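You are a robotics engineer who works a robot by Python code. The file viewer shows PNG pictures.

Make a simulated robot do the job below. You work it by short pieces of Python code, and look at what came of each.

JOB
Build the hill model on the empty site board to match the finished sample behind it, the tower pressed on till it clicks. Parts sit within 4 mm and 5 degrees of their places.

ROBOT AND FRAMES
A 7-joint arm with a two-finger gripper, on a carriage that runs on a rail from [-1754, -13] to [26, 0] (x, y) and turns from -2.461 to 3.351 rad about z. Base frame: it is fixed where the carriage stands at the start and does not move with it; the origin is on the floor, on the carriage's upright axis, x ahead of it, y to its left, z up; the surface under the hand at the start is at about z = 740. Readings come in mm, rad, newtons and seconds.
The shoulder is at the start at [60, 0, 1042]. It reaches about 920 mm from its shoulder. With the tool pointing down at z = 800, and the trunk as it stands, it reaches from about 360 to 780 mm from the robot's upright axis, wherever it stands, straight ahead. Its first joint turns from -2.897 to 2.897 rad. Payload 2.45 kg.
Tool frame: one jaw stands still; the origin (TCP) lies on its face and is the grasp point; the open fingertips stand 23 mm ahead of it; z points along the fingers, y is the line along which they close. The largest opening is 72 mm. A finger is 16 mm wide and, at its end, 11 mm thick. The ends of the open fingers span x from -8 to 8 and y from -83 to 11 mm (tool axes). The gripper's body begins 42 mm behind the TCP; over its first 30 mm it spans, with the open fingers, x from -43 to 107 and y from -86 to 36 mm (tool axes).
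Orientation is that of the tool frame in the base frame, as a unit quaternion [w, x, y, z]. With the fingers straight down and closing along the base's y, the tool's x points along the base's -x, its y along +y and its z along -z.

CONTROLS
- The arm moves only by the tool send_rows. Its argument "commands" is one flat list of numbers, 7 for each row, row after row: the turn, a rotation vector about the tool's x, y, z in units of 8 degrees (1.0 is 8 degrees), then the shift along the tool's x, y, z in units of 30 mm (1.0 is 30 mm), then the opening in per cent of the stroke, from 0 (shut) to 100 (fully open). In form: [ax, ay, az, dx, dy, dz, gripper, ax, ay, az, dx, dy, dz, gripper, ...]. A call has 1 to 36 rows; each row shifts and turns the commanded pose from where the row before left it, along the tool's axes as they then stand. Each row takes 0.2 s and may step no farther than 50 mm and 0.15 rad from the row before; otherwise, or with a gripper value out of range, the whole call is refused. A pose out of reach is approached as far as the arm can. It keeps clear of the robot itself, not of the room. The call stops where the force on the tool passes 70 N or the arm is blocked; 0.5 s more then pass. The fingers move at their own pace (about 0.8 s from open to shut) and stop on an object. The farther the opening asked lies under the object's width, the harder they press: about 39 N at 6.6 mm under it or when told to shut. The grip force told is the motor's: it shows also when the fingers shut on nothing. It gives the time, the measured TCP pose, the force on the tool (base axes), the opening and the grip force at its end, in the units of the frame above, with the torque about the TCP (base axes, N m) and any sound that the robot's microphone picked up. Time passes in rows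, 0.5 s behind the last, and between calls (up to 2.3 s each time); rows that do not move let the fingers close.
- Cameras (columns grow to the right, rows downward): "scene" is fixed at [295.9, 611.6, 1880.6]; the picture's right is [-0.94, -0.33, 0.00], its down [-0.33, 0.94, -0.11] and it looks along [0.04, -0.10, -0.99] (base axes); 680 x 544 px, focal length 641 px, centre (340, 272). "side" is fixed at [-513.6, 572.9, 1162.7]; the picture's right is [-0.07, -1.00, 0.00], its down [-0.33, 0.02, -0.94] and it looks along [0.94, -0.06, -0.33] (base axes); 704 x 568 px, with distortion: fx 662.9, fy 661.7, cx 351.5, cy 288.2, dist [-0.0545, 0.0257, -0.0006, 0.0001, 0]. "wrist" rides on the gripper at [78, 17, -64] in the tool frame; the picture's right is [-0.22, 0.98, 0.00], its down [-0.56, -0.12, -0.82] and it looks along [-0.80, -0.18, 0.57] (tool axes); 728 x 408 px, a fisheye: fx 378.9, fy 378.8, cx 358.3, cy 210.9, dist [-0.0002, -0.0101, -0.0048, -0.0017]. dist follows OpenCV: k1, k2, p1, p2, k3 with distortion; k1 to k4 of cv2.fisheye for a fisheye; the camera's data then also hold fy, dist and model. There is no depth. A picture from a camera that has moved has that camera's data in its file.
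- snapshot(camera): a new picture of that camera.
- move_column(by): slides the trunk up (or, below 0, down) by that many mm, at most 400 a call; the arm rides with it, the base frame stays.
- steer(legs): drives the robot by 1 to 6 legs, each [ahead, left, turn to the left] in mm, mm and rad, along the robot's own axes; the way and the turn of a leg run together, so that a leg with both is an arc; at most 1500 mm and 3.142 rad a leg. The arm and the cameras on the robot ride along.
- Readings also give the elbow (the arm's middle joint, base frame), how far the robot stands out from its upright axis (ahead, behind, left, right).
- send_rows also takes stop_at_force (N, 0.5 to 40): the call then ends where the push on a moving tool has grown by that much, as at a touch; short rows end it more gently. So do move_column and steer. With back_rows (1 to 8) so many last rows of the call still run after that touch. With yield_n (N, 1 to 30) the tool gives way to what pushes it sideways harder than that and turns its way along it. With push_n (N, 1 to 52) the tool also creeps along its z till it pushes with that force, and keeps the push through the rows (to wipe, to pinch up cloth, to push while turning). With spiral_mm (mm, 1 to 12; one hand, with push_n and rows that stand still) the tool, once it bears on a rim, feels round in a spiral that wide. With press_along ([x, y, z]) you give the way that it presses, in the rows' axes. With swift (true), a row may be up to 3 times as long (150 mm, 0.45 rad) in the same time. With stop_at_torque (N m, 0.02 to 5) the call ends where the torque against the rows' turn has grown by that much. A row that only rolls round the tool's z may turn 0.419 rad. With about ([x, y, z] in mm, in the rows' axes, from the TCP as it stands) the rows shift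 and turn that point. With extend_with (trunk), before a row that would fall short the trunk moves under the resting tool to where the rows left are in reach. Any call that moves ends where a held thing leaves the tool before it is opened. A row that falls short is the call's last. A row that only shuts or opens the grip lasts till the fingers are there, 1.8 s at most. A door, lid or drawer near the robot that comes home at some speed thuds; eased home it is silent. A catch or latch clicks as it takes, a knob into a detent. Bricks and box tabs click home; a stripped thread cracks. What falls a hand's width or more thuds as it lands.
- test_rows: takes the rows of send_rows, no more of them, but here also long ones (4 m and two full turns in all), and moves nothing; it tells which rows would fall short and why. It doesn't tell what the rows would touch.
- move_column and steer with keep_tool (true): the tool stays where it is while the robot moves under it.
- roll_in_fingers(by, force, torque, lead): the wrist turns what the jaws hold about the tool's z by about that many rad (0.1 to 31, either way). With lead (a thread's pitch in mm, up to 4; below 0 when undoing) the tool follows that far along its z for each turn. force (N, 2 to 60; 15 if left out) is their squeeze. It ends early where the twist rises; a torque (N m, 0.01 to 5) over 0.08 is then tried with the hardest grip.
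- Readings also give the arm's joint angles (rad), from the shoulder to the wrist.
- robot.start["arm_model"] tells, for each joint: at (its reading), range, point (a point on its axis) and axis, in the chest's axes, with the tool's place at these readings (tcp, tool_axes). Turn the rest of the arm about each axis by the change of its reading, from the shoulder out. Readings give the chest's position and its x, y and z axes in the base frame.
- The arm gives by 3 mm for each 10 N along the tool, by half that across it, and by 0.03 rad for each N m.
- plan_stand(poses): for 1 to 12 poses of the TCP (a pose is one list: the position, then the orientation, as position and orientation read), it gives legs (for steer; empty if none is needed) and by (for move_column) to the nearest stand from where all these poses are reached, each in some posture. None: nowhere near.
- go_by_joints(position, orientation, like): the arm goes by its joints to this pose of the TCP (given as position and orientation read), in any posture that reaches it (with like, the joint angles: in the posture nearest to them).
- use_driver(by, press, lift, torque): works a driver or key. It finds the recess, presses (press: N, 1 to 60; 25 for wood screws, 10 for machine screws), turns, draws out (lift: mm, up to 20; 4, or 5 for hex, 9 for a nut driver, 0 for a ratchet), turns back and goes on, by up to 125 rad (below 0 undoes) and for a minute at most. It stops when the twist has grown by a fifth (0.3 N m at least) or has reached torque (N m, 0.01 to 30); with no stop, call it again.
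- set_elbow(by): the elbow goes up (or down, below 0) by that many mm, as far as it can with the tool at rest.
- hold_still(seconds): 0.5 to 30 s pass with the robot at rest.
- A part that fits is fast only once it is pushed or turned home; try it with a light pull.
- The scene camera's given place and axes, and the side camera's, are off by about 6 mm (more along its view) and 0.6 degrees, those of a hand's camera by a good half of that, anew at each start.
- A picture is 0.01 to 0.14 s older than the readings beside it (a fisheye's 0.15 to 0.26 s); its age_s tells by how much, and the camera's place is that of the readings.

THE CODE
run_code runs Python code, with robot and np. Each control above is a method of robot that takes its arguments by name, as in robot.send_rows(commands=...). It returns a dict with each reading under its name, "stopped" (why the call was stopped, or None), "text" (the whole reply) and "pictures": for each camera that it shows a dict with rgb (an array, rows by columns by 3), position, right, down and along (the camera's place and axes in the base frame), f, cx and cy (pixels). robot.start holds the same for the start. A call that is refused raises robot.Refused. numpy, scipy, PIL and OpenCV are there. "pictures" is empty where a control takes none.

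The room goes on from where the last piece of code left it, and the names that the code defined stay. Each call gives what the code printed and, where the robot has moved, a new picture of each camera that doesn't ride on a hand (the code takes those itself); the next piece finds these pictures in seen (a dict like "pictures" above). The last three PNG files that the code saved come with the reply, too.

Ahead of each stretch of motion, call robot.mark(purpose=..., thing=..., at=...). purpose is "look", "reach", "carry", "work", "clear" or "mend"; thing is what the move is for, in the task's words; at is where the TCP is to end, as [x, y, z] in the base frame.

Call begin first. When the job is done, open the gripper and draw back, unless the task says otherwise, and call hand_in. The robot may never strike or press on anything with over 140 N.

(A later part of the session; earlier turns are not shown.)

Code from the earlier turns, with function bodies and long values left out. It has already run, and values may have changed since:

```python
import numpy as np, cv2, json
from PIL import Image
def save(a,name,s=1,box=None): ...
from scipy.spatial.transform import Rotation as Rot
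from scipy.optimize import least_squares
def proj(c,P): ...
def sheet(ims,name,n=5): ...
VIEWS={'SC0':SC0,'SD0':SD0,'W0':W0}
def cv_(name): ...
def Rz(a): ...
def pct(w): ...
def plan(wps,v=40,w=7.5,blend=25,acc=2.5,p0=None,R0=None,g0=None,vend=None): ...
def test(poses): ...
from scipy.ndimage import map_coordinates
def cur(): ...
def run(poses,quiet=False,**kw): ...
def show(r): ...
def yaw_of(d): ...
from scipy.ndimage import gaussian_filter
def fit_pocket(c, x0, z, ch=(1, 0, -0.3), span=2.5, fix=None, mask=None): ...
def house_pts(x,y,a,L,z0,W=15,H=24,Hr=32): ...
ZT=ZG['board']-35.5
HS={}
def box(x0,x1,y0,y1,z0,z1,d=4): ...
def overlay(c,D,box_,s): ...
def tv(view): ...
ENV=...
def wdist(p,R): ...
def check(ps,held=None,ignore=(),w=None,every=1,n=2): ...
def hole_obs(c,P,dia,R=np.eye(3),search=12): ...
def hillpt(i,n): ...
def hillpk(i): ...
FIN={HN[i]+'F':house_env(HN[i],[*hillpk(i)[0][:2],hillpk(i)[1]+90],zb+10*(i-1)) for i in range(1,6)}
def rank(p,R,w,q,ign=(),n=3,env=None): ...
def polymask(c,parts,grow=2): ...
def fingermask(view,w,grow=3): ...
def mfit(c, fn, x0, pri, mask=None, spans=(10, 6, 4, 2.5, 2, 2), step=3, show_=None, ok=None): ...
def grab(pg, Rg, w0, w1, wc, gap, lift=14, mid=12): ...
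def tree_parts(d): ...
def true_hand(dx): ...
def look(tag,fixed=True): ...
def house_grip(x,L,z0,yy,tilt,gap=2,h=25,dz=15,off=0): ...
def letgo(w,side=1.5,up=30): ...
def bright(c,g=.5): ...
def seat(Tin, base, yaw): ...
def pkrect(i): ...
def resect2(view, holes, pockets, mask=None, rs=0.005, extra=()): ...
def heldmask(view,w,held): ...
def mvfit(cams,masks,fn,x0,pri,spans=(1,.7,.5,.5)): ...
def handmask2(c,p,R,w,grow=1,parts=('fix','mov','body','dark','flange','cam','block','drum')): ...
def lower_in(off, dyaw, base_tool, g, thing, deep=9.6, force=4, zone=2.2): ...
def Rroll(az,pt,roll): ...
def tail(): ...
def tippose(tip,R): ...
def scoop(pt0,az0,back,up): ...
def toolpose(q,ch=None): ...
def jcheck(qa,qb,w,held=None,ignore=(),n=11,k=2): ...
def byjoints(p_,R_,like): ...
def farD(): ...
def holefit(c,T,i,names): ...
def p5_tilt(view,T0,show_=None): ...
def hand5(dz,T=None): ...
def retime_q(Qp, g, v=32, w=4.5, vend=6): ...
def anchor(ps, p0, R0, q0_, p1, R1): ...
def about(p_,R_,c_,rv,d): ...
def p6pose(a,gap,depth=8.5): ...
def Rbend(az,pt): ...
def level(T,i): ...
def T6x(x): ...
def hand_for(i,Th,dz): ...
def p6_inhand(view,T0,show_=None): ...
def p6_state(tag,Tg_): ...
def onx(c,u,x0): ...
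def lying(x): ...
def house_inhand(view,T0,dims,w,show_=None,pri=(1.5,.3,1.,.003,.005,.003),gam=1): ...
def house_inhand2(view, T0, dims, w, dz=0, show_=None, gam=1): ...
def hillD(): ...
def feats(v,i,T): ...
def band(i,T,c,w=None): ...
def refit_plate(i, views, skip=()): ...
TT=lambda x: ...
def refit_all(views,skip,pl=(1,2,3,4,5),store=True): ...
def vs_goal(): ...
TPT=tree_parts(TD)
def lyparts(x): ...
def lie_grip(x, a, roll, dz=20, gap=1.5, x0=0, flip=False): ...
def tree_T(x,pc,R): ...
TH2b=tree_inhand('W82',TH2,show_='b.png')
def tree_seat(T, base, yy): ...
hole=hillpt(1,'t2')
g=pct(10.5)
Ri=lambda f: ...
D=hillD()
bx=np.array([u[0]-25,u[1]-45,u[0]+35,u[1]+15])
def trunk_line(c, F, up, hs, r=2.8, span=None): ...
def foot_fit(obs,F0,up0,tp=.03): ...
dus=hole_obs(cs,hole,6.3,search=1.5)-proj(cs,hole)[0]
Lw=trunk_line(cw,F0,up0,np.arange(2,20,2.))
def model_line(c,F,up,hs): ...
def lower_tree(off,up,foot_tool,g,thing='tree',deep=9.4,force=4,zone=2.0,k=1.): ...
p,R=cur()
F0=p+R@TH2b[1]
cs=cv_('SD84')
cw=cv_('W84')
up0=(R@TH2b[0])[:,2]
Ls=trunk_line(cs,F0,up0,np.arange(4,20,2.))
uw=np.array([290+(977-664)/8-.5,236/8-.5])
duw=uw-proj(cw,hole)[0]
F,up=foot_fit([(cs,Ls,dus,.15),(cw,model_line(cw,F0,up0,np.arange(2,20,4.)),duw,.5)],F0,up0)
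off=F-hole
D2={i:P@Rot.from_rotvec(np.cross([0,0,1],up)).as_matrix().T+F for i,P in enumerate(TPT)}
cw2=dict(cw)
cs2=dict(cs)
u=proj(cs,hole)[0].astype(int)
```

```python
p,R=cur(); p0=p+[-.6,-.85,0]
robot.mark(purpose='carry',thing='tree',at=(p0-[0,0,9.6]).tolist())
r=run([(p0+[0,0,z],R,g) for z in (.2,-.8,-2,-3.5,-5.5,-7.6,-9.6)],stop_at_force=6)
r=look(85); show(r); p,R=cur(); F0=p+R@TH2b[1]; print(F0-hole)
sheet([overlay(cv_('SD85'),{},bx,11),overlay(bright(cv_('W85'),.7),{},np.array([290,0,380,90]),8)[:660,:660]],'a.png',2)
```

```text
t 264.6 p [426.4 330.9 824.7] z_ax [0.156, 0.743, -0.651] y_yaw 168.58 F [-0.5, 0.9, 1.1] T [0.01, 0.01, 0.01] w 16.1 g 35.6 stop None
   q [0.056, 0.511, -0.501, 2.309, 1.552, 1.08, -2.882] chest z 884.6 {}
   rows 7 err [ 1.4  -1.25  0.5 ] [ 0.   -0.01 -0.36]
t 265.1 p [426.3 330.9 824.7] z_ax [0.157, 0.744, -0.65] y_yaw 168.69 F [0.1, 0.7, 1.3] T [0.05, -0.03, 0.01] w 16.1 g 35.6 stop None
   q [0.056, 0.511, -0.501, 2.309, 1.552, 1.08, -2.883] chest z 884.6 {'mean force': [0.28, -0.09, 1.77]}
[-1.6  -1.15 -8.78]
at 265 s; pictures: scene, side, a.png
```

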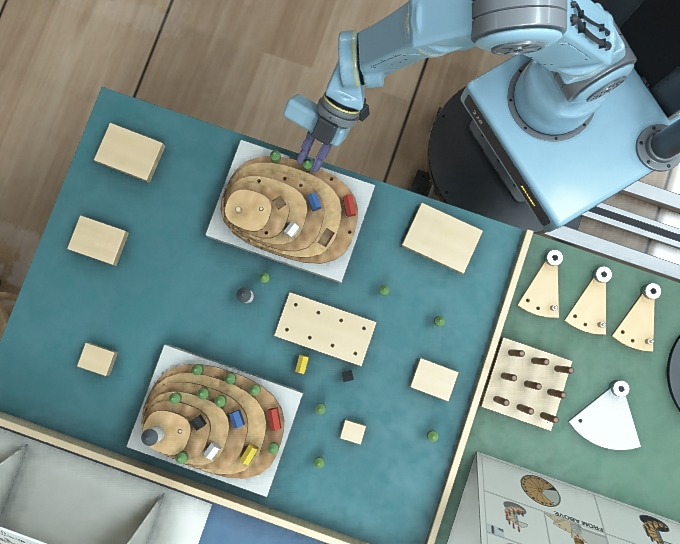

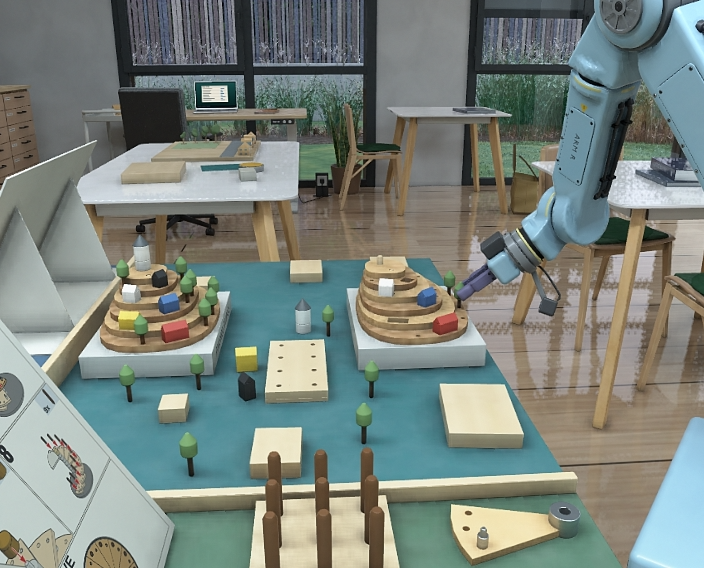

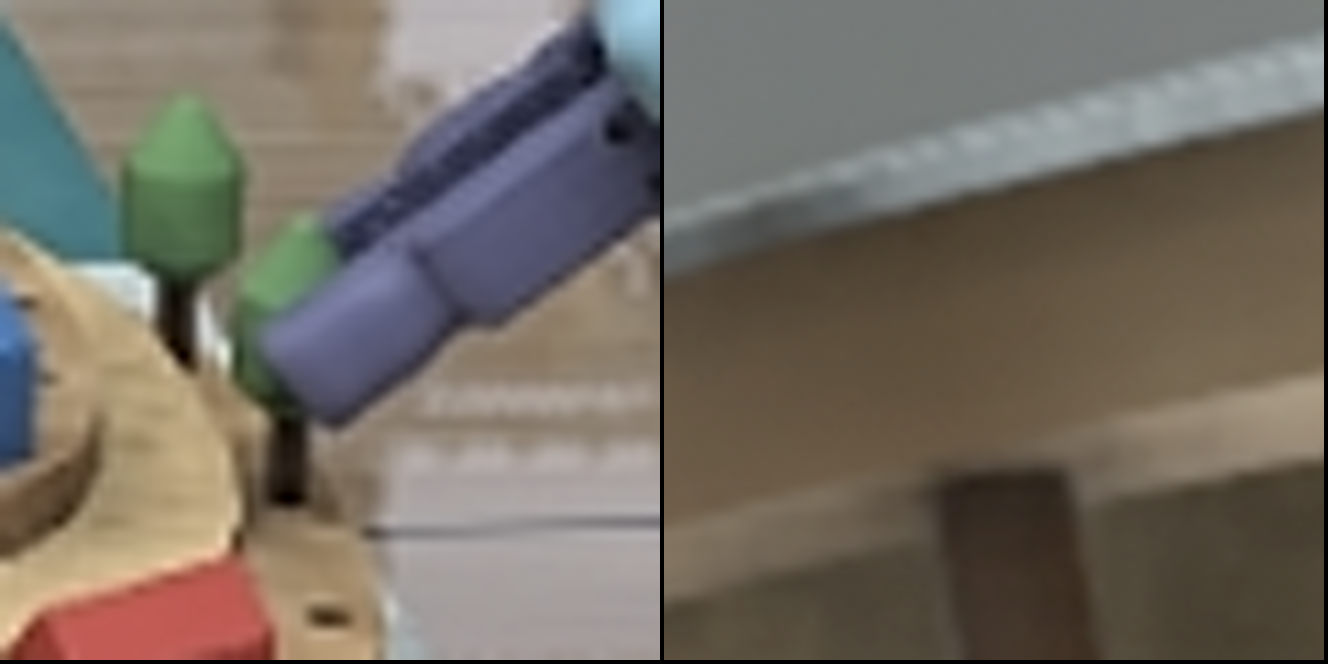

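```python
ENV['p1t2']=FIN['p1t2']
xy=mvfit([cv_('SC85'),cv_('SD85')],[None,None],lambda x:[house_pts(x[0],x[1],x[2],28.9,ZT,15.5,25.3,34.3)],HS['yellow'][:3],np.array([2,2,4.]))
pg,Rg=house_grip(xy,28.9,ZT,xy[2],0); print(pg,wdist(pg,Rg),rank(pg,Rg,38,None,('yellow',),4))
p,R=cur(); rel,p1=letgo(24,side=2)
Ri=lambda f:Rot.from_rotvec(f*Rot.from_matrix(Rg@R.T).as_rotvec()).as_matrix()@R
wps=[(p1+[-2,-10,34],R,pct(24),18),(np.array([392,385,892.]),Ri(.3),pct(28),36),(np.array([345,590,875.]),Ri(.85),pct(38),45),(pg+[0,-3,62],Rg,pct(38),36),(pg+[0,0,24],Rg,pct(38),20)]
ps=plan(wps,p0=p1,R0=R,g0=pct(24),blend=[16,40,45,22])
check(rel+ps,n=3); print(test(rel+ps))
```

```text
mv [334.68 668.44  94.79] [(42, 0.17), (72, 0.16)]
[333.4  683.74 780.05] 697.54761016823 [(1.0, 'mov', 'rack'), (15.7, 'fix', 'sample'), (17.0, 'fix', 'table'), (17.0, 'mov', 'table')]
0 [425. 332. 824.] d 373 [ 0.05  0.51 -0.5   2.31  1.55  1.07 -2.88  0.  ] [(0.7, 'fix', 'p1t2'), (2.4, 'mov', 'p1t2'), (14.0, 'fix', 'h2')]
1 [424. 332. 824.] d 372 [ 0.05  0.5  -0.5   2.32  1.55  1.07 -2.88  0.  ] [(2.1, 'fix', 'p1t2'), (4.5, 'mov', 'p1t2'), (13.9, 'fix', 'h2')]
2 [423. 328. 837.] d 372 [ 0.05  0.47 -0.51  2.32  1.52  1.06 -2.84  0.  ] [(3.5, 'fix', 'p1t2'), (5.4, 'mov', 'p1t2'), (25.7, 'fix', 'h2')]
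3 [422. 325. 853.] d 373 [ 0.04  0.42 -0.52  2.31  1.48  1.03 -2.77  0.  ] [(13.9, 'fix', 'p1t2'), (15.2, 'mov', 'p1t2'), (33.6, 'mov', 'p1t1')]
4 [417. 331. 863.] d 374 [-0.01  0.38 -0.54  2.31  1.48  0.95 -2.64  0.  ] [(16.7, 'mov', 'p1t2'), (21.4, 'fix', 'p1t2'), (36.7, 'fix', 'blueF')]
5 [409. 348. 873.] d 380 [-0.12  0.34 -0.56  2.29  1.49  0.79 -2.38  0.  ] [(21.3, 'mov', 'p1t2'), (31.1, 'fix', 'blueF'), (35.0, 'fix', 'p1t2')]
6 [401. 366. 882.] d 391 [-0.21  0.31 -0.57  2.25  1.43  0.64 -2.06  0.  ] [(30.2, 'mov', 'p1t2'), (33.8, 'fix', 'blueF'), (42.1, 'mov', 'blueF')]
7 [393. 386. 889.] d 406 [-0.31  0.31 -0.59  2.2   1.27  0.53 -1.68  0.  ] [(35.2, 'mov', 'blueF'), (36.9, 'fix', 'blueF'), (42.7, 'mov', 'p1t2')]
8 [386. 413. 890.] d 428 [-0.44  0.35 -0.65  2.13  1.05  0.49 -1.25  0.  ] [(30.4, 'mov', 'blueF'), (37.5, 'fix', 'blueF'), (43.1, 'fix', 'whiteF')]
9 [378. 445. 887.] d 456 [-0.58  0.43 -0.76  2.03  0.85  0.56 -0.9   0.  ] [(29.2, 'mov', 'blueF'), (30.5, 'mov', 'whiteF'), (41.9, 'mov', 'h4')]
10 [371. 476. 884.] d 487 [-0.69  0.53 -0.86  1.92  0.7   0.69 -0.64  0.  ] [(21.8, 'mov', 'whiteF'), (35.3, 'mov', 'blueF'), (40.4, 'mov', 'h4')]
11 [364. 508. 882.] d 520 [-0.75  0.64 -0.93  1.79  0.6   0.85 -0.44  0.  ] [(31.5, 'mov', 'whiteF'), (43.6, 'mov', 'h4')]
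12 [357. 539. 879.] d 555 [-0.77  0.74 -0.97  1.65  0.52  1.03 -0.28  0.  ] []
13 [350. 571. 876.] d 592 [-0.76  0.83 -0.98  1.49  0.44  1.21 -0.14  0.  ] []
14 [344. 602. 869.] d 625 [-0.72  0.92 -0.98  1.33  0.39  1.38 -0.04  0.  ] []
15 [339. 634. 859.] d 657 [-0.68  1.   -0.97  1.14  0.35  1.53  0.06  0.  ] []
16 [335. 666. 847.] d 689 [-0.61  1.1  -0.95  0.92  0.31  1.69  0.15  0.  ] []
17 [334. 679. 833.] d 701 [-0.58  1.15 -0.95  0.82  0.3   1.75  0.2   0.  ] [(34.8, 'fix', 'yellow'), (37.1, 'mov', 'yellow'), (40.8, 'fix', 'sample')]
18 [333. 683. 815.] d 702 [-0.58  1.18 -0.94  0.82  0.33  1.72  0.21  0.  ] [(16.8, 'fix', 'yellow'), (19.3, 'mov', 'yellow'), (24.6, 'fix', 'sample')]
19 [333. 684. 804.] d 701 [-0.58  1.19 -0.94  0.82  0.34  1.7   0.22  0.  ] [(6.1, 'fix', 'yellow'), (10.6, 'mov', 'yellow'), (18.5, 'fix', 'sample')]
every row is in reach
at 265 s; pictures: scene, side
```

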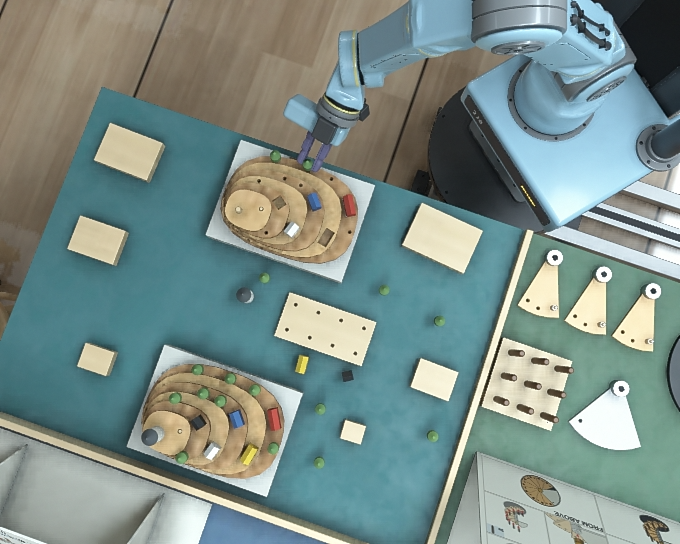

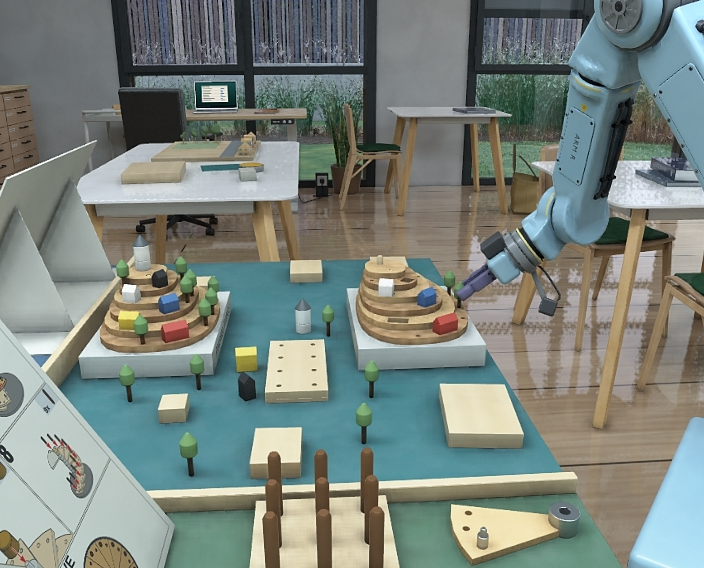

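```python
pg,Rg=house_grip(xy,28.9,ZT,xy[2],0,h=27.5)
wps=[(p1+[-2,-10,38],R,pct(24),18),(np.array([392,385,896.]),Ri(.3),pct(28),36),(np.array([345,590,875.]),Ri(.85),pct(37),45),(pg+[0,-3,60],Rg,pct(37),36),(pg+[0,0,22],Rg,pct(37),20)]
ps=plan(wps,p0=p1,R0=R,g0=pct(24),blend=[16,40,45,22])
robot.mark(purpose='clear',thing='tree',at=p1.tolist()); r=run(rel,quiet=True)
robot.mark(purpose='reach',thing='yellow house',at=pg.tolist()); r=run(ps)
look(86); c=cv_('W86'); m=fingermask('W86',37)
x=mfit(c,lambda x:[house_pts(x[0],x[1],x[2],x[3],ZT+x[4],15.8,25.3,34.3)],np.array([*xy[:3],29.2,0]),np.array([3,3,4.,.5,1]),m,spans=(8,5,3,2),show_='b.png'); xw=x
save(VIEWS['W86']['rgb'],'a.png',1.5)
```

```text
t 270.3 p [330.5 682.4 802.7] z_ax [-0.002, 0.002, -1.0] y_yaw 95.27 F [0.4, -0.5, 0.1] T [-0.02, -0.02, 0.01] w 36.9 g 0.0 stop None
   q [-0.593, 1.199, -0.96, 0.84, 0.368, 1.698, 0.202] chest z 884.8 {}
   rows 18 err [-2.9  -1.34 -1.85] [0.11 0.12 0.49]
  fit [335.37 667.48  94.88  26.72   1.  ] n 90 med res 0.13 px
at 271 s; pictures: scene, side, b.png, a.png
```

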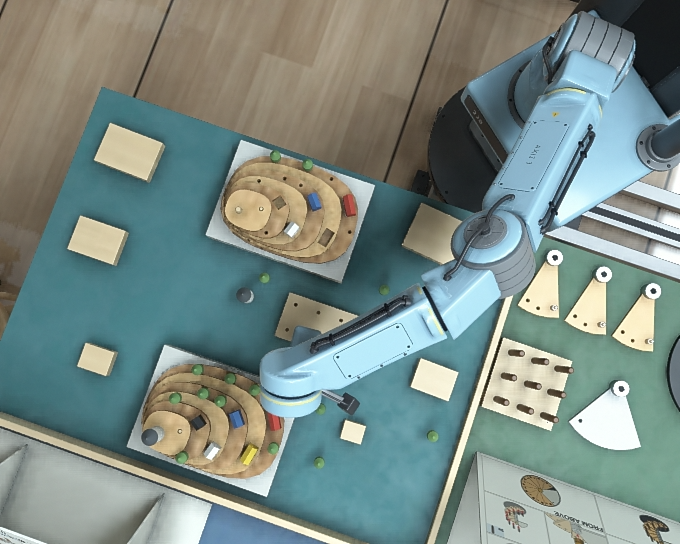

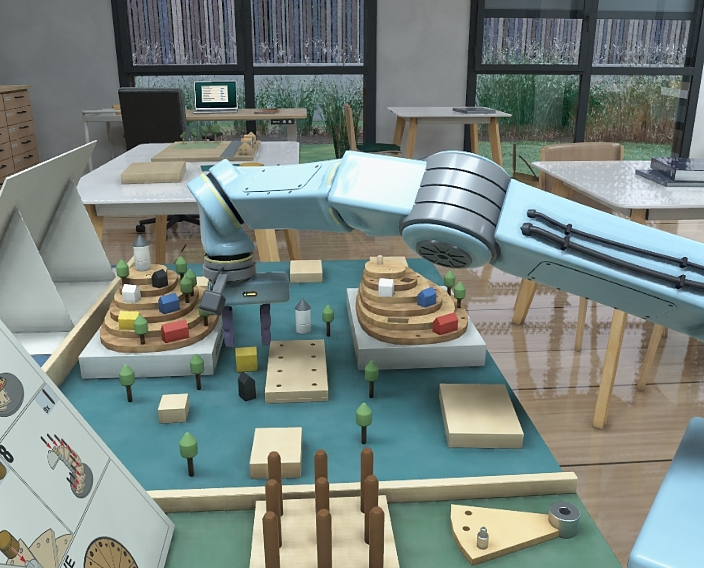

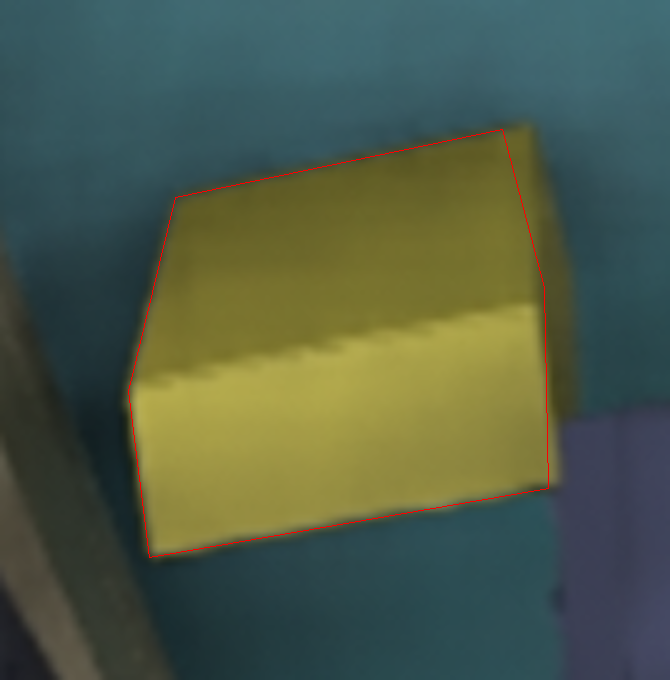

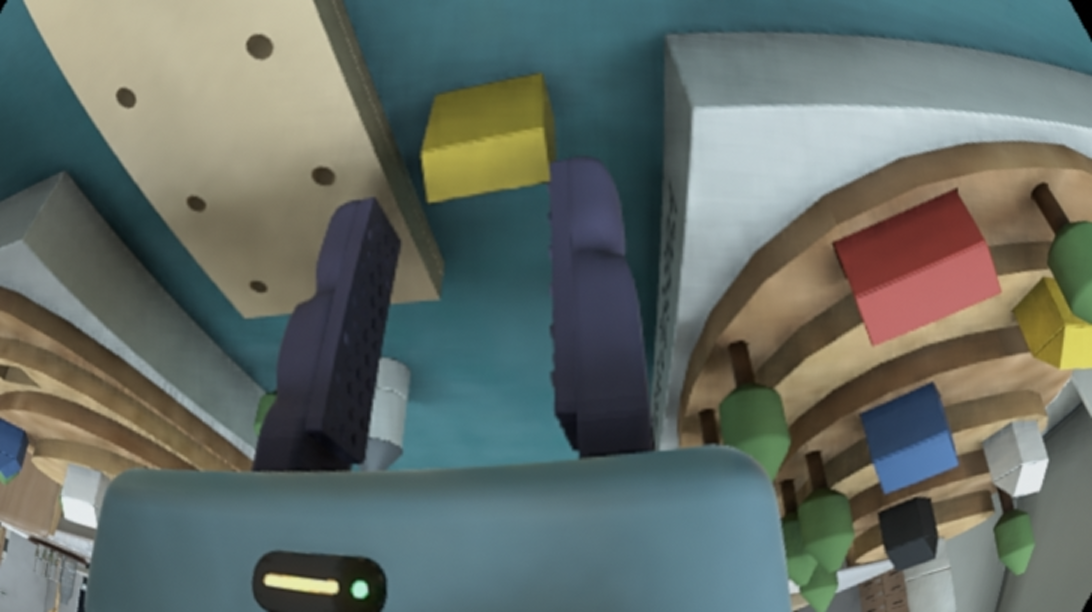

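```python
x=mfit(c,lambda x:[house_pts(x[0],x[1],x[2],x[3],ZT+x[4],15.8,25.3,34.3)],np.array([335.3,668.7,94.9,29.2,1]),np.array([3,3,4.,.5,1]),m,spans=(2.5,2,2),show_='b.png'); xw=x
assert 28.3<xw[3]<30.2
xY=xw[:3]; pg,Rg=house_grip(xY,xw[3],ZT+xw[4],xY[2],0,h=27.3); print(pg-cur()[0],rank(pg,Rg,33.5,None,('yellow',),3))
ps,pc=grab(pg,Rg,37,33.6,21.5,2)
robot.mark(purpose='reach',thing='yellow house',at=pc.tolist()); r=run(ps)
r=look(87,False); p,R=cur(); w=r['width']
T0=(R.T@Rz(xY[2]),(np.array([xY[0],xY[1],ZT+xw[4]])-p)@R); print(T0[1],w)
def house_fit(view,T0,L,w,show_=None,W=15.8,gam=1):
    fm=polymask(tv(view),[box(-8,8,1,14,-42,23,8),box(-8,8,-w-13,-w,-42,23,8)],4); TT=lambda x:(T0[0]@Rz(x[3]),T0[1]+T0[0]@x[:3])
    x=mfit(bright(tv(view),gam),lambda x:[house_pts(0,0,0,x[4],0,W,25.3,34.3)@TT(x)[0].T+TT(x)[1]],np.array([0,0,0,0,L]),np.array([1,2,.7,1,.3]),fm,spans=(3,2,2),show_=show_); print('  base in tool',TT(x)[1]); return TT(x)
TY=house_fit('W87',T0,xw[3],w,'a.png')
```

```text
fit [335.22 668.7   95.08  29.11   1.08] n 91 med res 0.08 px
[  1.54   0.86 -20.43] [(4.4, 'mov', 'rack'), (15.3, 'fix', 'sample'), (19.6, 'dark', 'sp1t3')]
t 272.6 p [333.  682.  783.4] z_ax [-0.004, 0.002, -1.0] y_yaw 95.39 F [0.4, 0.4, 0.8] T [-0.01, 0.04, 0.03] w 28.2 g 37.5 stop None
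   q [-0.59, 1.22, -0.948, 0.855, 0.394, 1.655, 0.208] chest z 884.8 {}
   rows 7 err [-1.   -0.4  -0.02] [0.1  0.23 0.3 ]
[ -0.33 -13.69  42.28] 28.2
  fit [-0.39  1.06 -0.88  0.23 29.28] n 71 med res 0.07 px
  base in tool [  0.73 -14.08  43.16]
at 273 s; pictures: scene, side, b.png, a.png
```

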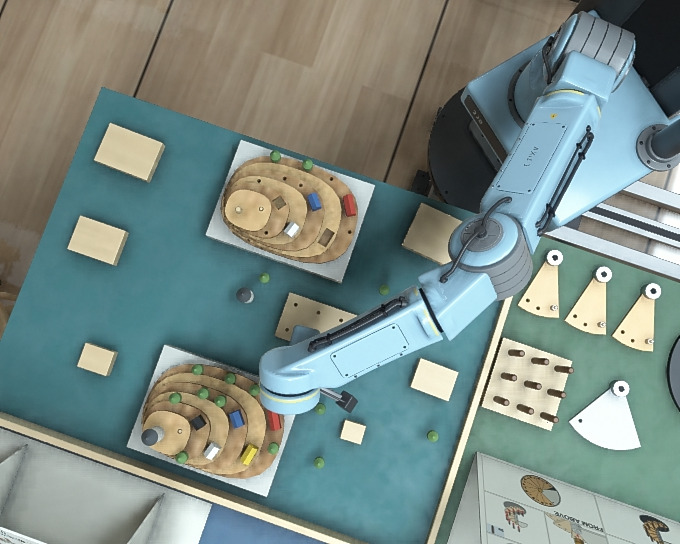

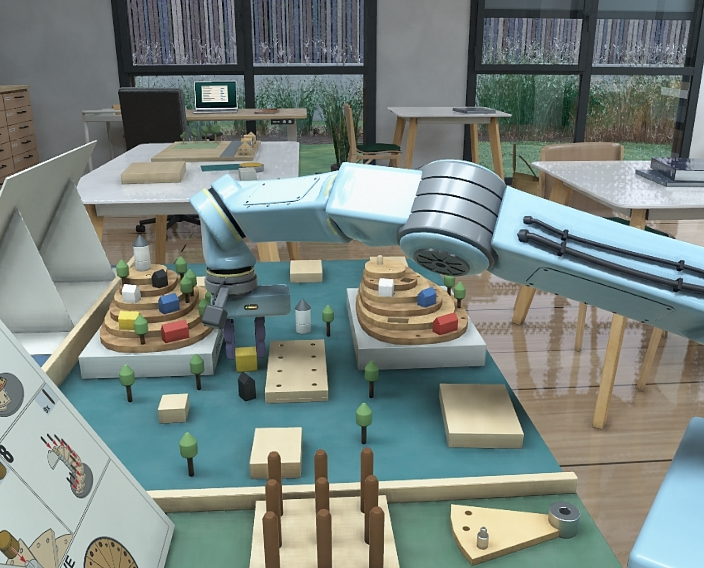

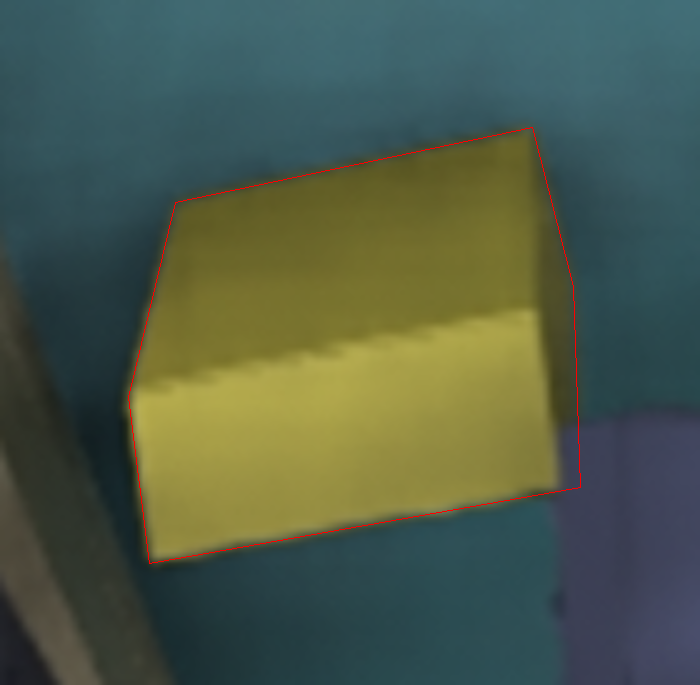

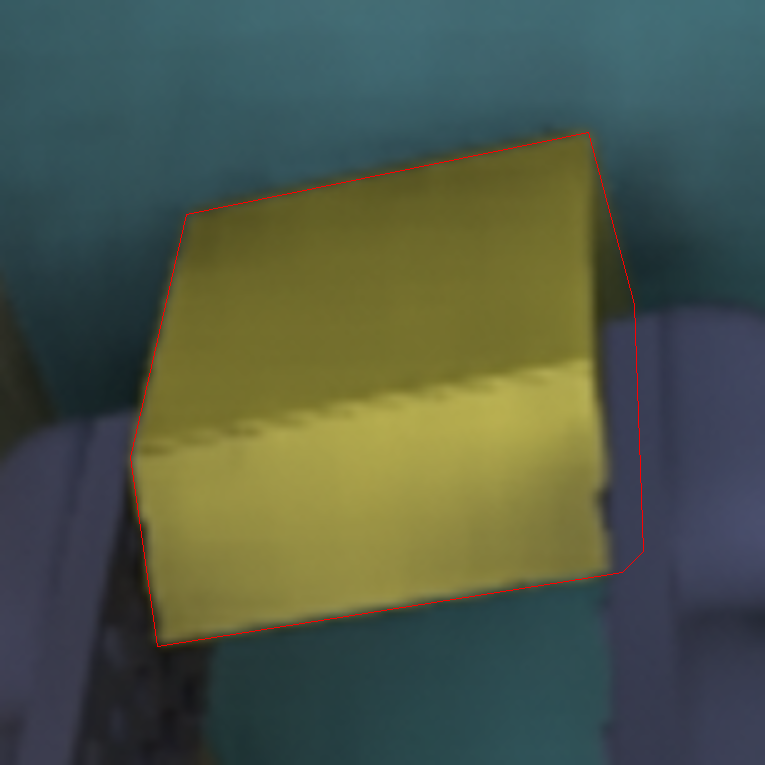

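```python
TY=(TY[0],TY[1]+[.45,0,0]); heldY=house_pts(0,0,0,29.2,0,15.8,25.3,34.3)@TY[0].T+TY[1]; ENV.pop('yellow',None)
c_,n_=hillpk(2); ph,Rh=seat(TY,c_+[-.5,.3,5],n_+90); print(ph,yaw_of(Rh[:,1]))
p,R=cur(); g=pct(21.5); Ri=lambda f:Rot.from_rotvec(f*Rot.from_matrix(Rh@R.T).as_rotvec()).as_matrix()@R
wps=[(p+[0,-2,42],R,g,22),(np.array([345,590,872.]),Ri(.4),g,42),(ph+[-3,14,36],Rh,g,42),(ph,Rh,g,14)]
ps=plan(wps,blend=[20,45,20]); check(ps,held=heldY,w=28.2,n=2); tx=test(ps); print(tx)
```

```text
[370.58 464.9  843.67] 78.87692940862534
0 [334. 682. 796.] d 698 [-0.59  1.2  -0.95  0.85  0.37  1.68  0.2   0.  ] [(12.5, 'held', 'table'), (13.2, 'held', 'rack')]
1 [334. 679. 816.] d 699 [-0.59  1.18 -0.96  0.84  0.34  1.72  0.19  0.  ] [(19.8, 'held', 'rack'), (27.8, 'fix', 'sample')]
2 [335. 667. 832.] d 691 [-0.61  1.13 -0.97  0.91  0.33  1.72  0.18  0.  ] [(32.6, 'held', 'rack')]
3 [339. 636. 848.] d 668 [-0.65  1.06 -0.99  1.07  0.34  1.66  0.15  0.  ] []
4 [344. 600. 864.] d 643 [-0.69  0.98 -1.03  1.23  0.34  1.61  0.13  0.  ] []
5 [351. 563. 873.] d 617 [-0.72  0.92 -1.06  1.37  0.35  1.56  0.12  0.  ] []
6 [358. 524. 877.] d 589 [-0.74  0.87 -1.1   1.5   0.36  1.5   0.11  0.  ] [(39.6, 'held', 'h2'), (43.4, 'held', 'h3')]
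7 [365. 493. 878.] d 568 [-0.75  0.84 -1.13  1.6   0.37  1.46  0.1   0.  ] [(32.9, 'held', 'h3'), (39.6, 'held', 'h2')]
8 [367. 480. 873.] d 558 [-0.75  0.83 -1.13  1.64  0.39  1.43  0.09  0.  ] [(26.5, 'held', 'h3'), (34.3, 'held', 'h2')]
9 [369. 473. 864.] d 551 [-0.74  0.83 -1.13  1.67  0.41  1.4   0.08  0.  ] [(17.6, 'held', 'h3'), (25.3, 'held', 'h2')]
10 [370. 468. 852.] d 544 [-0.74  0.84 -1.13  1.7   0.44  1.37  0.07  0.  ] [(7.3, 'held', 'h3'), (13.1, 'held', 'h2')]
11 [371. 465. 844.] d 540 [-0.74  0.85 -1.12  1.72  0.46  1.34  0.06  0.  ] [(4.6, 'held', 'h3'), (5.0, 'held', 'h2')]
every row is in reach
at 273 s; pictures: scene, side
```

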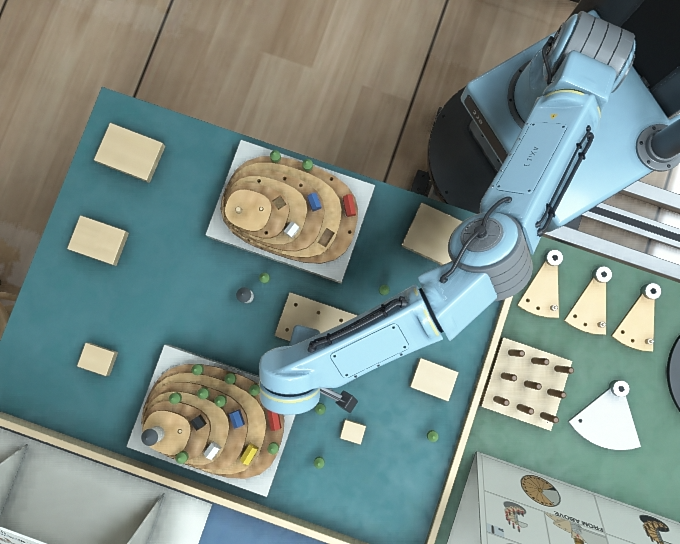

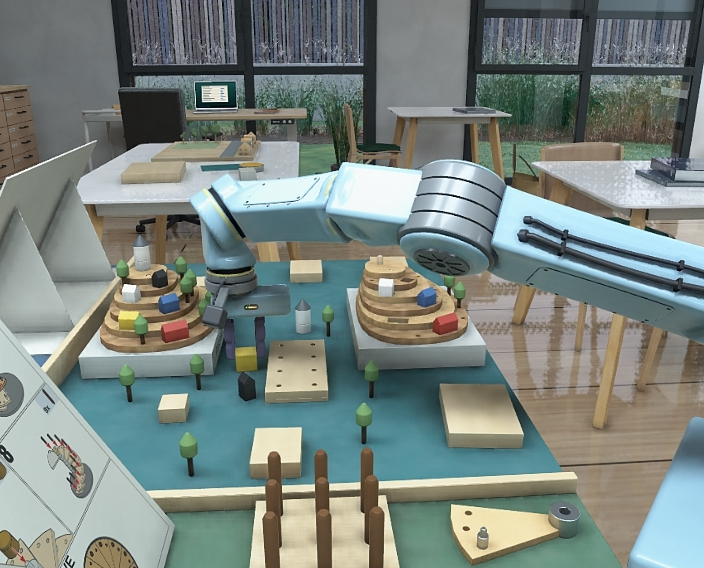

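```python
robot.mark(purpose='carry',thing='yellow house',at=(ph-[0,0,15]).tolist()); r=run(ps)
look(88); m=heldmask('W88',28.2,heldY)
refit_all(['SC87'] if 'SC87' in VIEWS else ['SC86'],('p1t1','p1t2','pk1','pk3','pk4')); vs_goal()
Image.fromarray(overlay(bright(cv_('W88'),.7),hillD(),np.array([0,0,728,408]),2)).save('b.png')
```

```text
t 275.9 p [369.7 466.2 843.2] z_ax [-0.006, 0.003, -1.0] y_yaw 78.86 F [0.3, -0.8, 0.3] T [-0.02, 0.0, 0.0] w 28.2 g 37.7 stop None
   q [-0.74, 0.869, -1.141, 1.71, 0.475, 1.37, 0.033] chest z 885.0 {}
   rows 12 err [-0.88  1.3  -0.47] [ 0.1   0.27 -0.01]
1 shift, turn from nominal [ 0.33 -0.03  0.27] res 0.12
2 shift, turn from nominal [-0.05 -0.   -0.67] res 0.0
3 shift, turn from nominal [0.1  0.29 0.25] res 0.09
4 shift, turn from nominal [-0.03  0.23  0.28] res 0.09
5 shift, turn from nominal [ 0.71  0.39 -0.26] res 0.27
red [-0.8 -0.4]; p1t1 [-0.5 -0.1]; p1t2 [-1.   0.1]; p1t3 [-0.7 -0.4]; p1t4 [-0.8 -0.5]; yellow [-0.3  0.9]; blue [-0.7 -0.4]; p3t1 [-1.3 -0.3]; p3t2 [-1.1 -1. ]; white [-0.8  0. ]; p4t [-0.9 -0.4]; black [-0.3  0.4]; p5t [-0.5 -0.2];
at 276 s; pictures: scene, side, b.png
```

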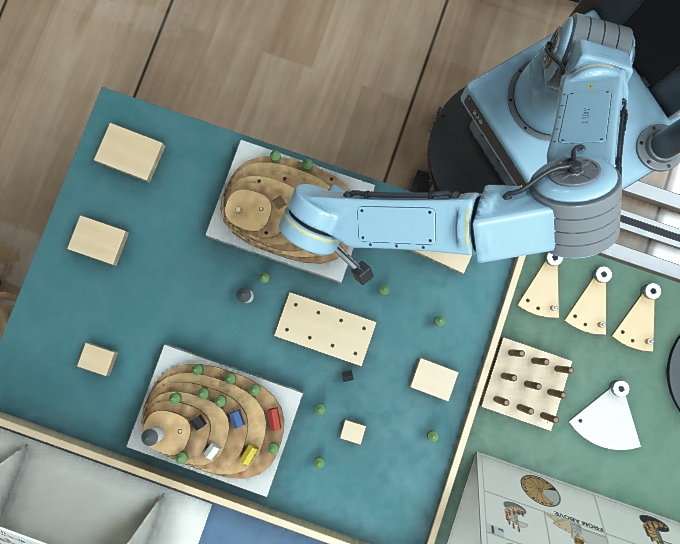

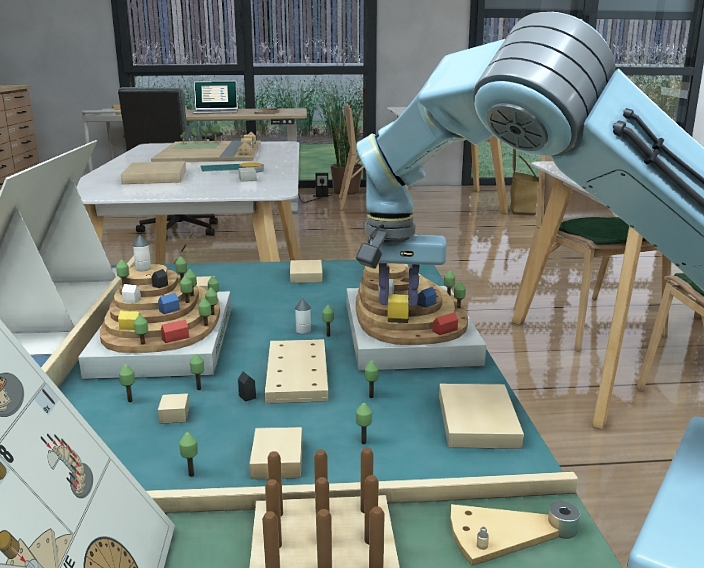

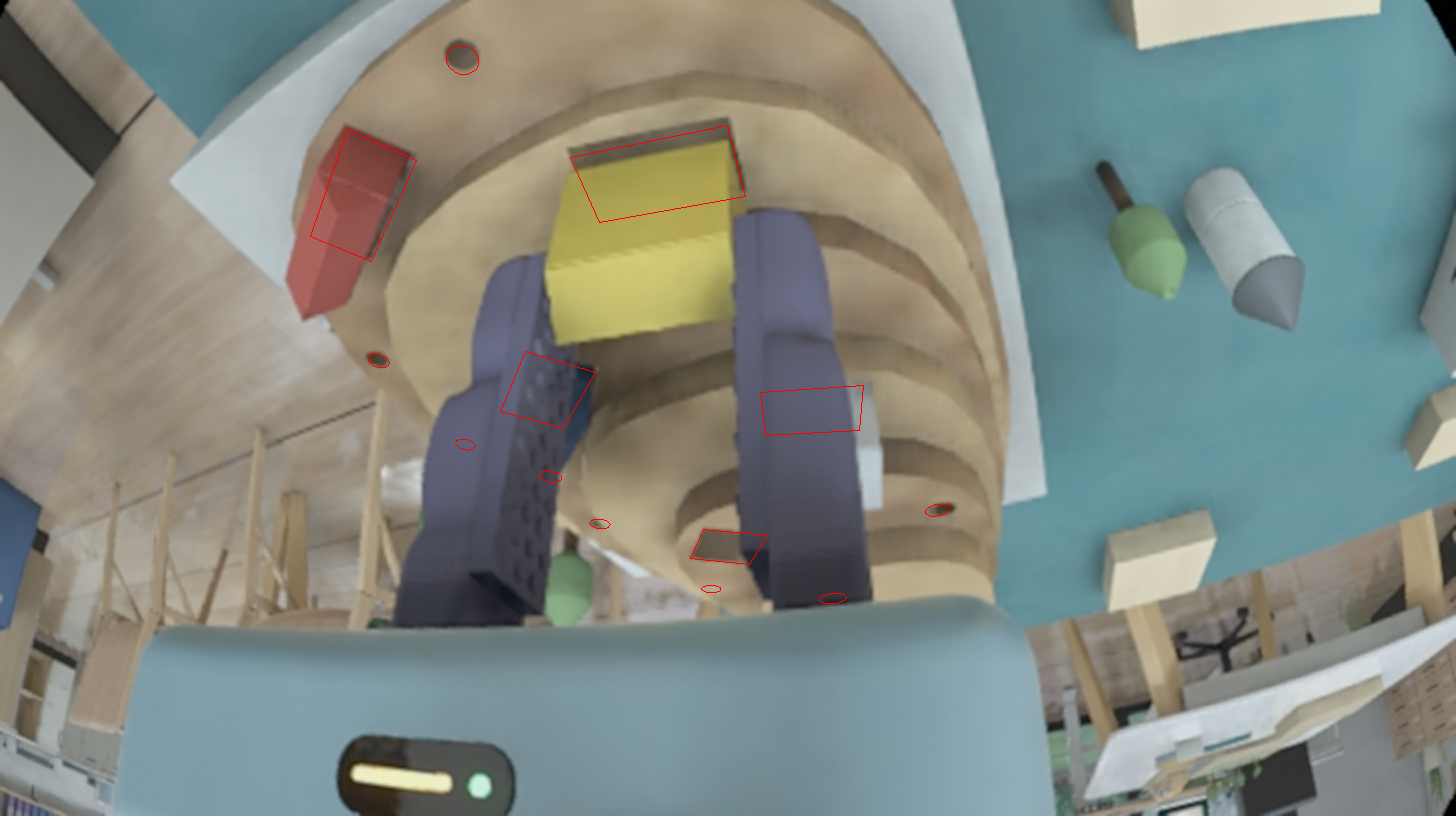

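```python
def house_off(view,i,T,holes,pockets,m,flip=0):
    dx,c2=resect2(view,holes,pockets,m); pt,Rt=true_hand(dx); b=pt+Rt@T[1]; x0,z0=pkrect(i)
    xp=fit_pocket(c2,x0,z0,ch=(1,0,-.3),span=1.5,fix=True,mask=lambda u:m[int(u[1]),int(u[0])]); print('  pocket seen - model',(xp-x0).round(2))
    off=b-[xp[0],xp[1],z0]; dy=(xp[4]+90-yaw_of((Rt@T[0])[:,0])+90)%180-90; print('  off',off,'model only',b-hillpk(i)[0],'dyaw %.2f'%dy,'up',(Rt@T[0])[:,2].round(3).tolist()); return off,dy,c2,b
off,dy,c2,b=house_off('W88',2,TY,[(1,'t3'),(1,'t4'),(5,'t')],[2,5],m)
xs=mvfit([cv_('SD88')],[None],lambda x:[house_pts(b[0],b[1]+x[0],hillpk(2)[1]+90,29.2,b[2]+x[1],15.8,25.3,34.3)],np.zeros(2),np.array([2,3.]))
D=hillD(); D['b']=house_pts(b[0],b[1],hillpk(2)[1]+90-dy,29.2,b[2],15.8,25.3,34.3)
Image.fromarray(overlay(bright(c2,.7),D,np.array([200,10,500,200]),4)).save('b.png')
```

```text
hand off [ 2.  -1.2 -0.4] [ 0.13  0.29 -0.16] holes [0.0, -0.2, -0.2, -1.2, -0.8, -0.2] rims 17 med 0.67
  pocket seen - model [-0.39  0.05  0.   -0.   -0.71]
  off [ 1.35 -0.65  4.45] model only [ 0.96 -0.61  4.45] dyaw -0.64 up [0.006, -0.003, 1.0]
  mv [0.82 1.7 ] [(71, 0.25)]
at 276 s; pictures: b.png
```

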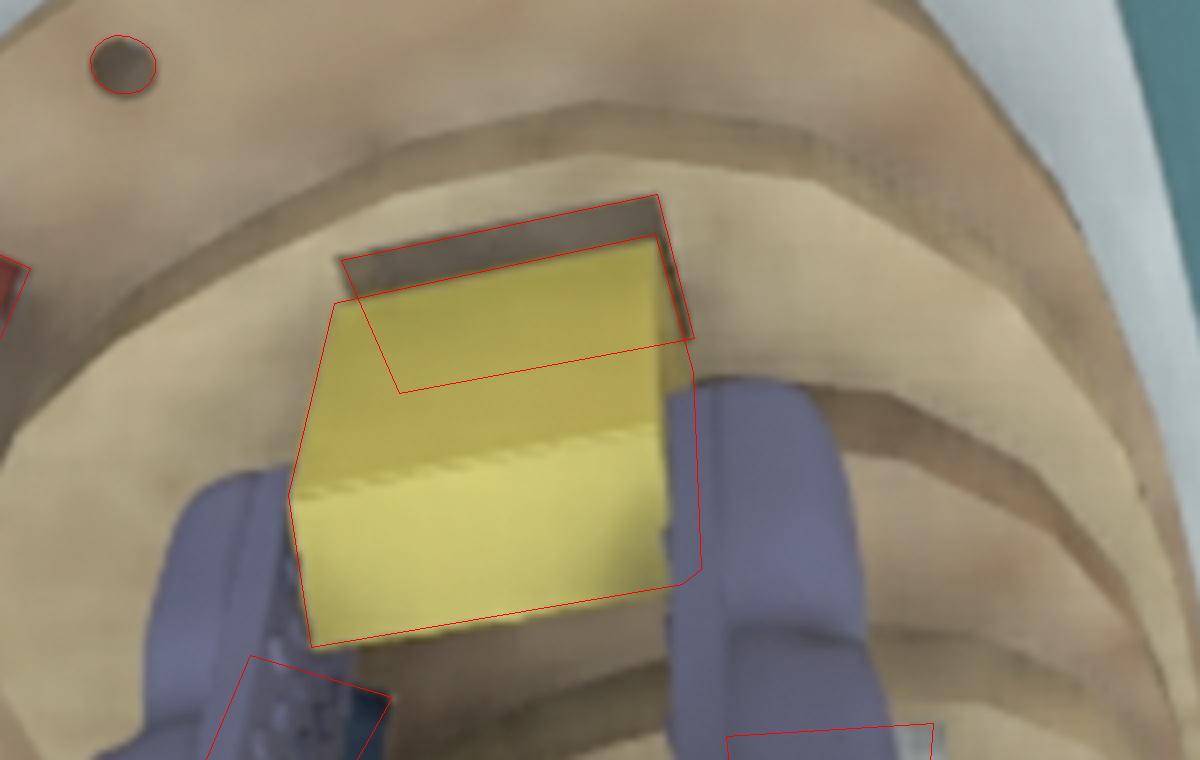

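```python
r=lower_in([.85,-.45,4.8],-.5,TY[1],g,'yellow house',force=7)
r=look(89); show(r)
dx,c2=resect2('W89',[(1,'t3'),(1,'t4'),(5,'t')],[5],m); pt,Rt=true_hand(dx); b=pt+Rt@TY[1]; print(b-hillpk(2)[0])
Image.fromarray(overlay(bright(c2,.7),hillD(),np.array([200,10,500,200]),4)).save('b.png')
```

```text
t 278.5 p [369.5 465.6 839.2] z_ax [0.004, 0.002, -1.0] y_yaw 78.41 F [0.1, 0.0, -0.2] T [-0.01, 0.04, 0.01] w 28.2 g 37.9 stop stopped in row 8: the force on the tool changed by as much as was asked; the commanded pose now lies on the row's line, as far along as the tool got
   q [-0.744, 0.878, -1.141, 1.719, 0.496, 1.349, 0.042] chest z 884.9 {'stopped in row 8': "the force on the tool changed by as much as was asked; the commanded pose now lies on the row's line, as far along as the tool got"}
   rows 9 err [-0.09 -0.09 10.07] [ 0.01 -0.38  0.03]
   short by 10.066563390323381
t 279.0 p [369.5 465.6 839.3] z_ax [0.004, 0.002, -1.0] y_yaw 78.41 F [0.0, 0.0, -0.6] T [0.01, 0.0, 0.0] w 28.2 g 38.4 stop None
   q [-0.744, 0.878, -1.141, 1.719, 0.496, 1.349, 0.042] chest z 885.0 {'mean force': [-0.25, 0.2, -0.32]}
  hand off [ 1.55 -0.7  -1.83] [-0.06 -0.1  -0.11] holes [0.0, -0.0, -0.0, -0.1, -0.9, -0.1] rims 10 med 0.55
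[ 0.16  0.11 -1.32]
at 279 s; pictures: scene, side, b.png
```

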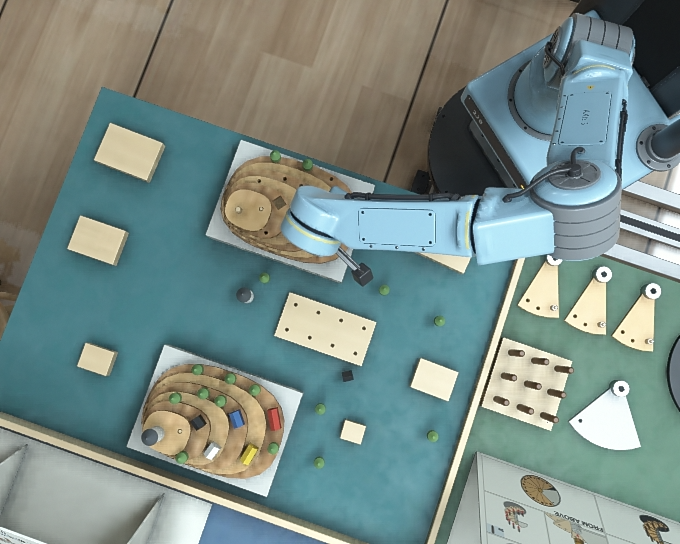

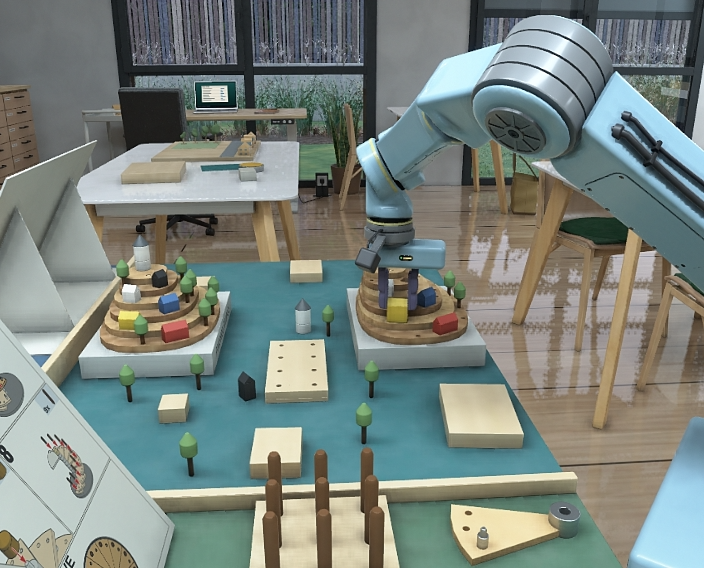

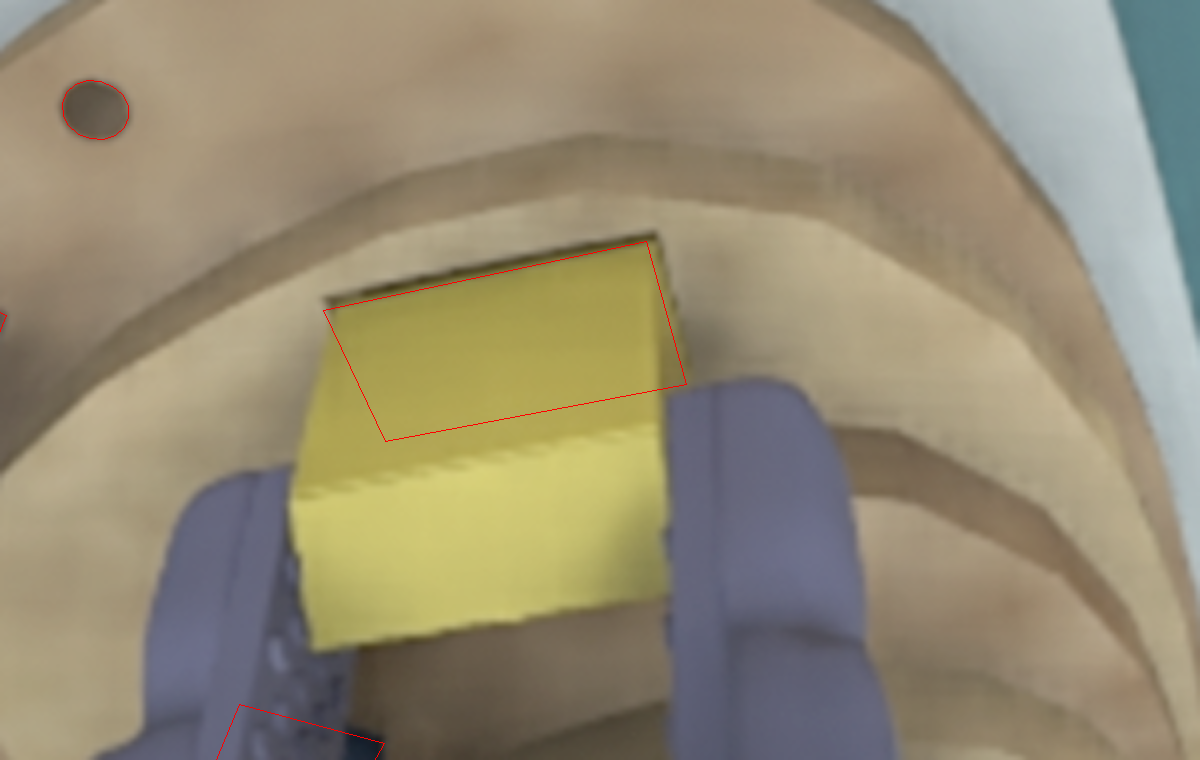

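```python
def ease(d,g,thing,push=8,dyaw=0,base=None,n=4):
    p,R=cur(); robot.mark(purpose='work',thing=thing,at=(p+[d[0],d[1],-9]).tolist()); R2=Rz(dyaw)@R; p2=p+[d[0],d[1],0]
    if base is not None: p2=p2+R@base-R2@base
    r=run([((p+p2)/2,Rz(dyaw/2)@R,g)]+[(p2,R2,g)]*n,push_n=push,press_along=[float(v) for v in R.T@np.array([0,0,-1.])]); return r
r=ease([-.6,.25],g,'yellow house')
r=look(90); show(r)
dx,c2=resect2('W90',[(1,'t3'),(1,'t4'),(5,'t')],[5],m); pt,Rt=true_hand(dx); b=pt+Rt@TY[1]; print(b-hillpk(2)[0])
Image.fromarray(overlay(bright(c2,.7),hillD(),np.array([200,10,500,200]),4)).save('b.png')
```

```text
t 280.3 p [369.5 466.  829.4] z_ax [0.004, -0.0, -1.0] y_yaw 78.41 F [-0.1, -0.8, 3.2] T [-0.07, -0.01, 0.0] w 28.2 g 38.2 stop None
   q [-0.74, 0.89, -1.131, 1.728, 0.517, 1.33, 0.042] chest z 885.0 {'mean force': [0.67, -0.15, 1.01]}
   rows 5 err [ 0.6   0.15 -9.8 ] [-0.11  0.01 -0.  ]
t 280.8 p [369.5 466.  829.3] z_ax [0.004, -0.0, -1.0] y_yaw 78.41 F [1.1, -0.5, 2.7] T [-0.05, -0.01, 0.02] w 28.2 g 37.9 stop None
   q [-0.74, 0.89, -1.129, 1.726, 0.515, 1.332, 0.042] chest z 885.0 {'mean force': [0.85, 0.11, 2.62]}
  hand off [ 1.23 -0.53 -1.  ] [-0.02 -0.08 -0.22] holes [-0.0, -0.1, 0.0, -0.1, -0.9, -0.1] rims 11 med 0.65
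[ -0.22   0.63 -10.27]
at 281 s; pictures: scene, side, b.png
```

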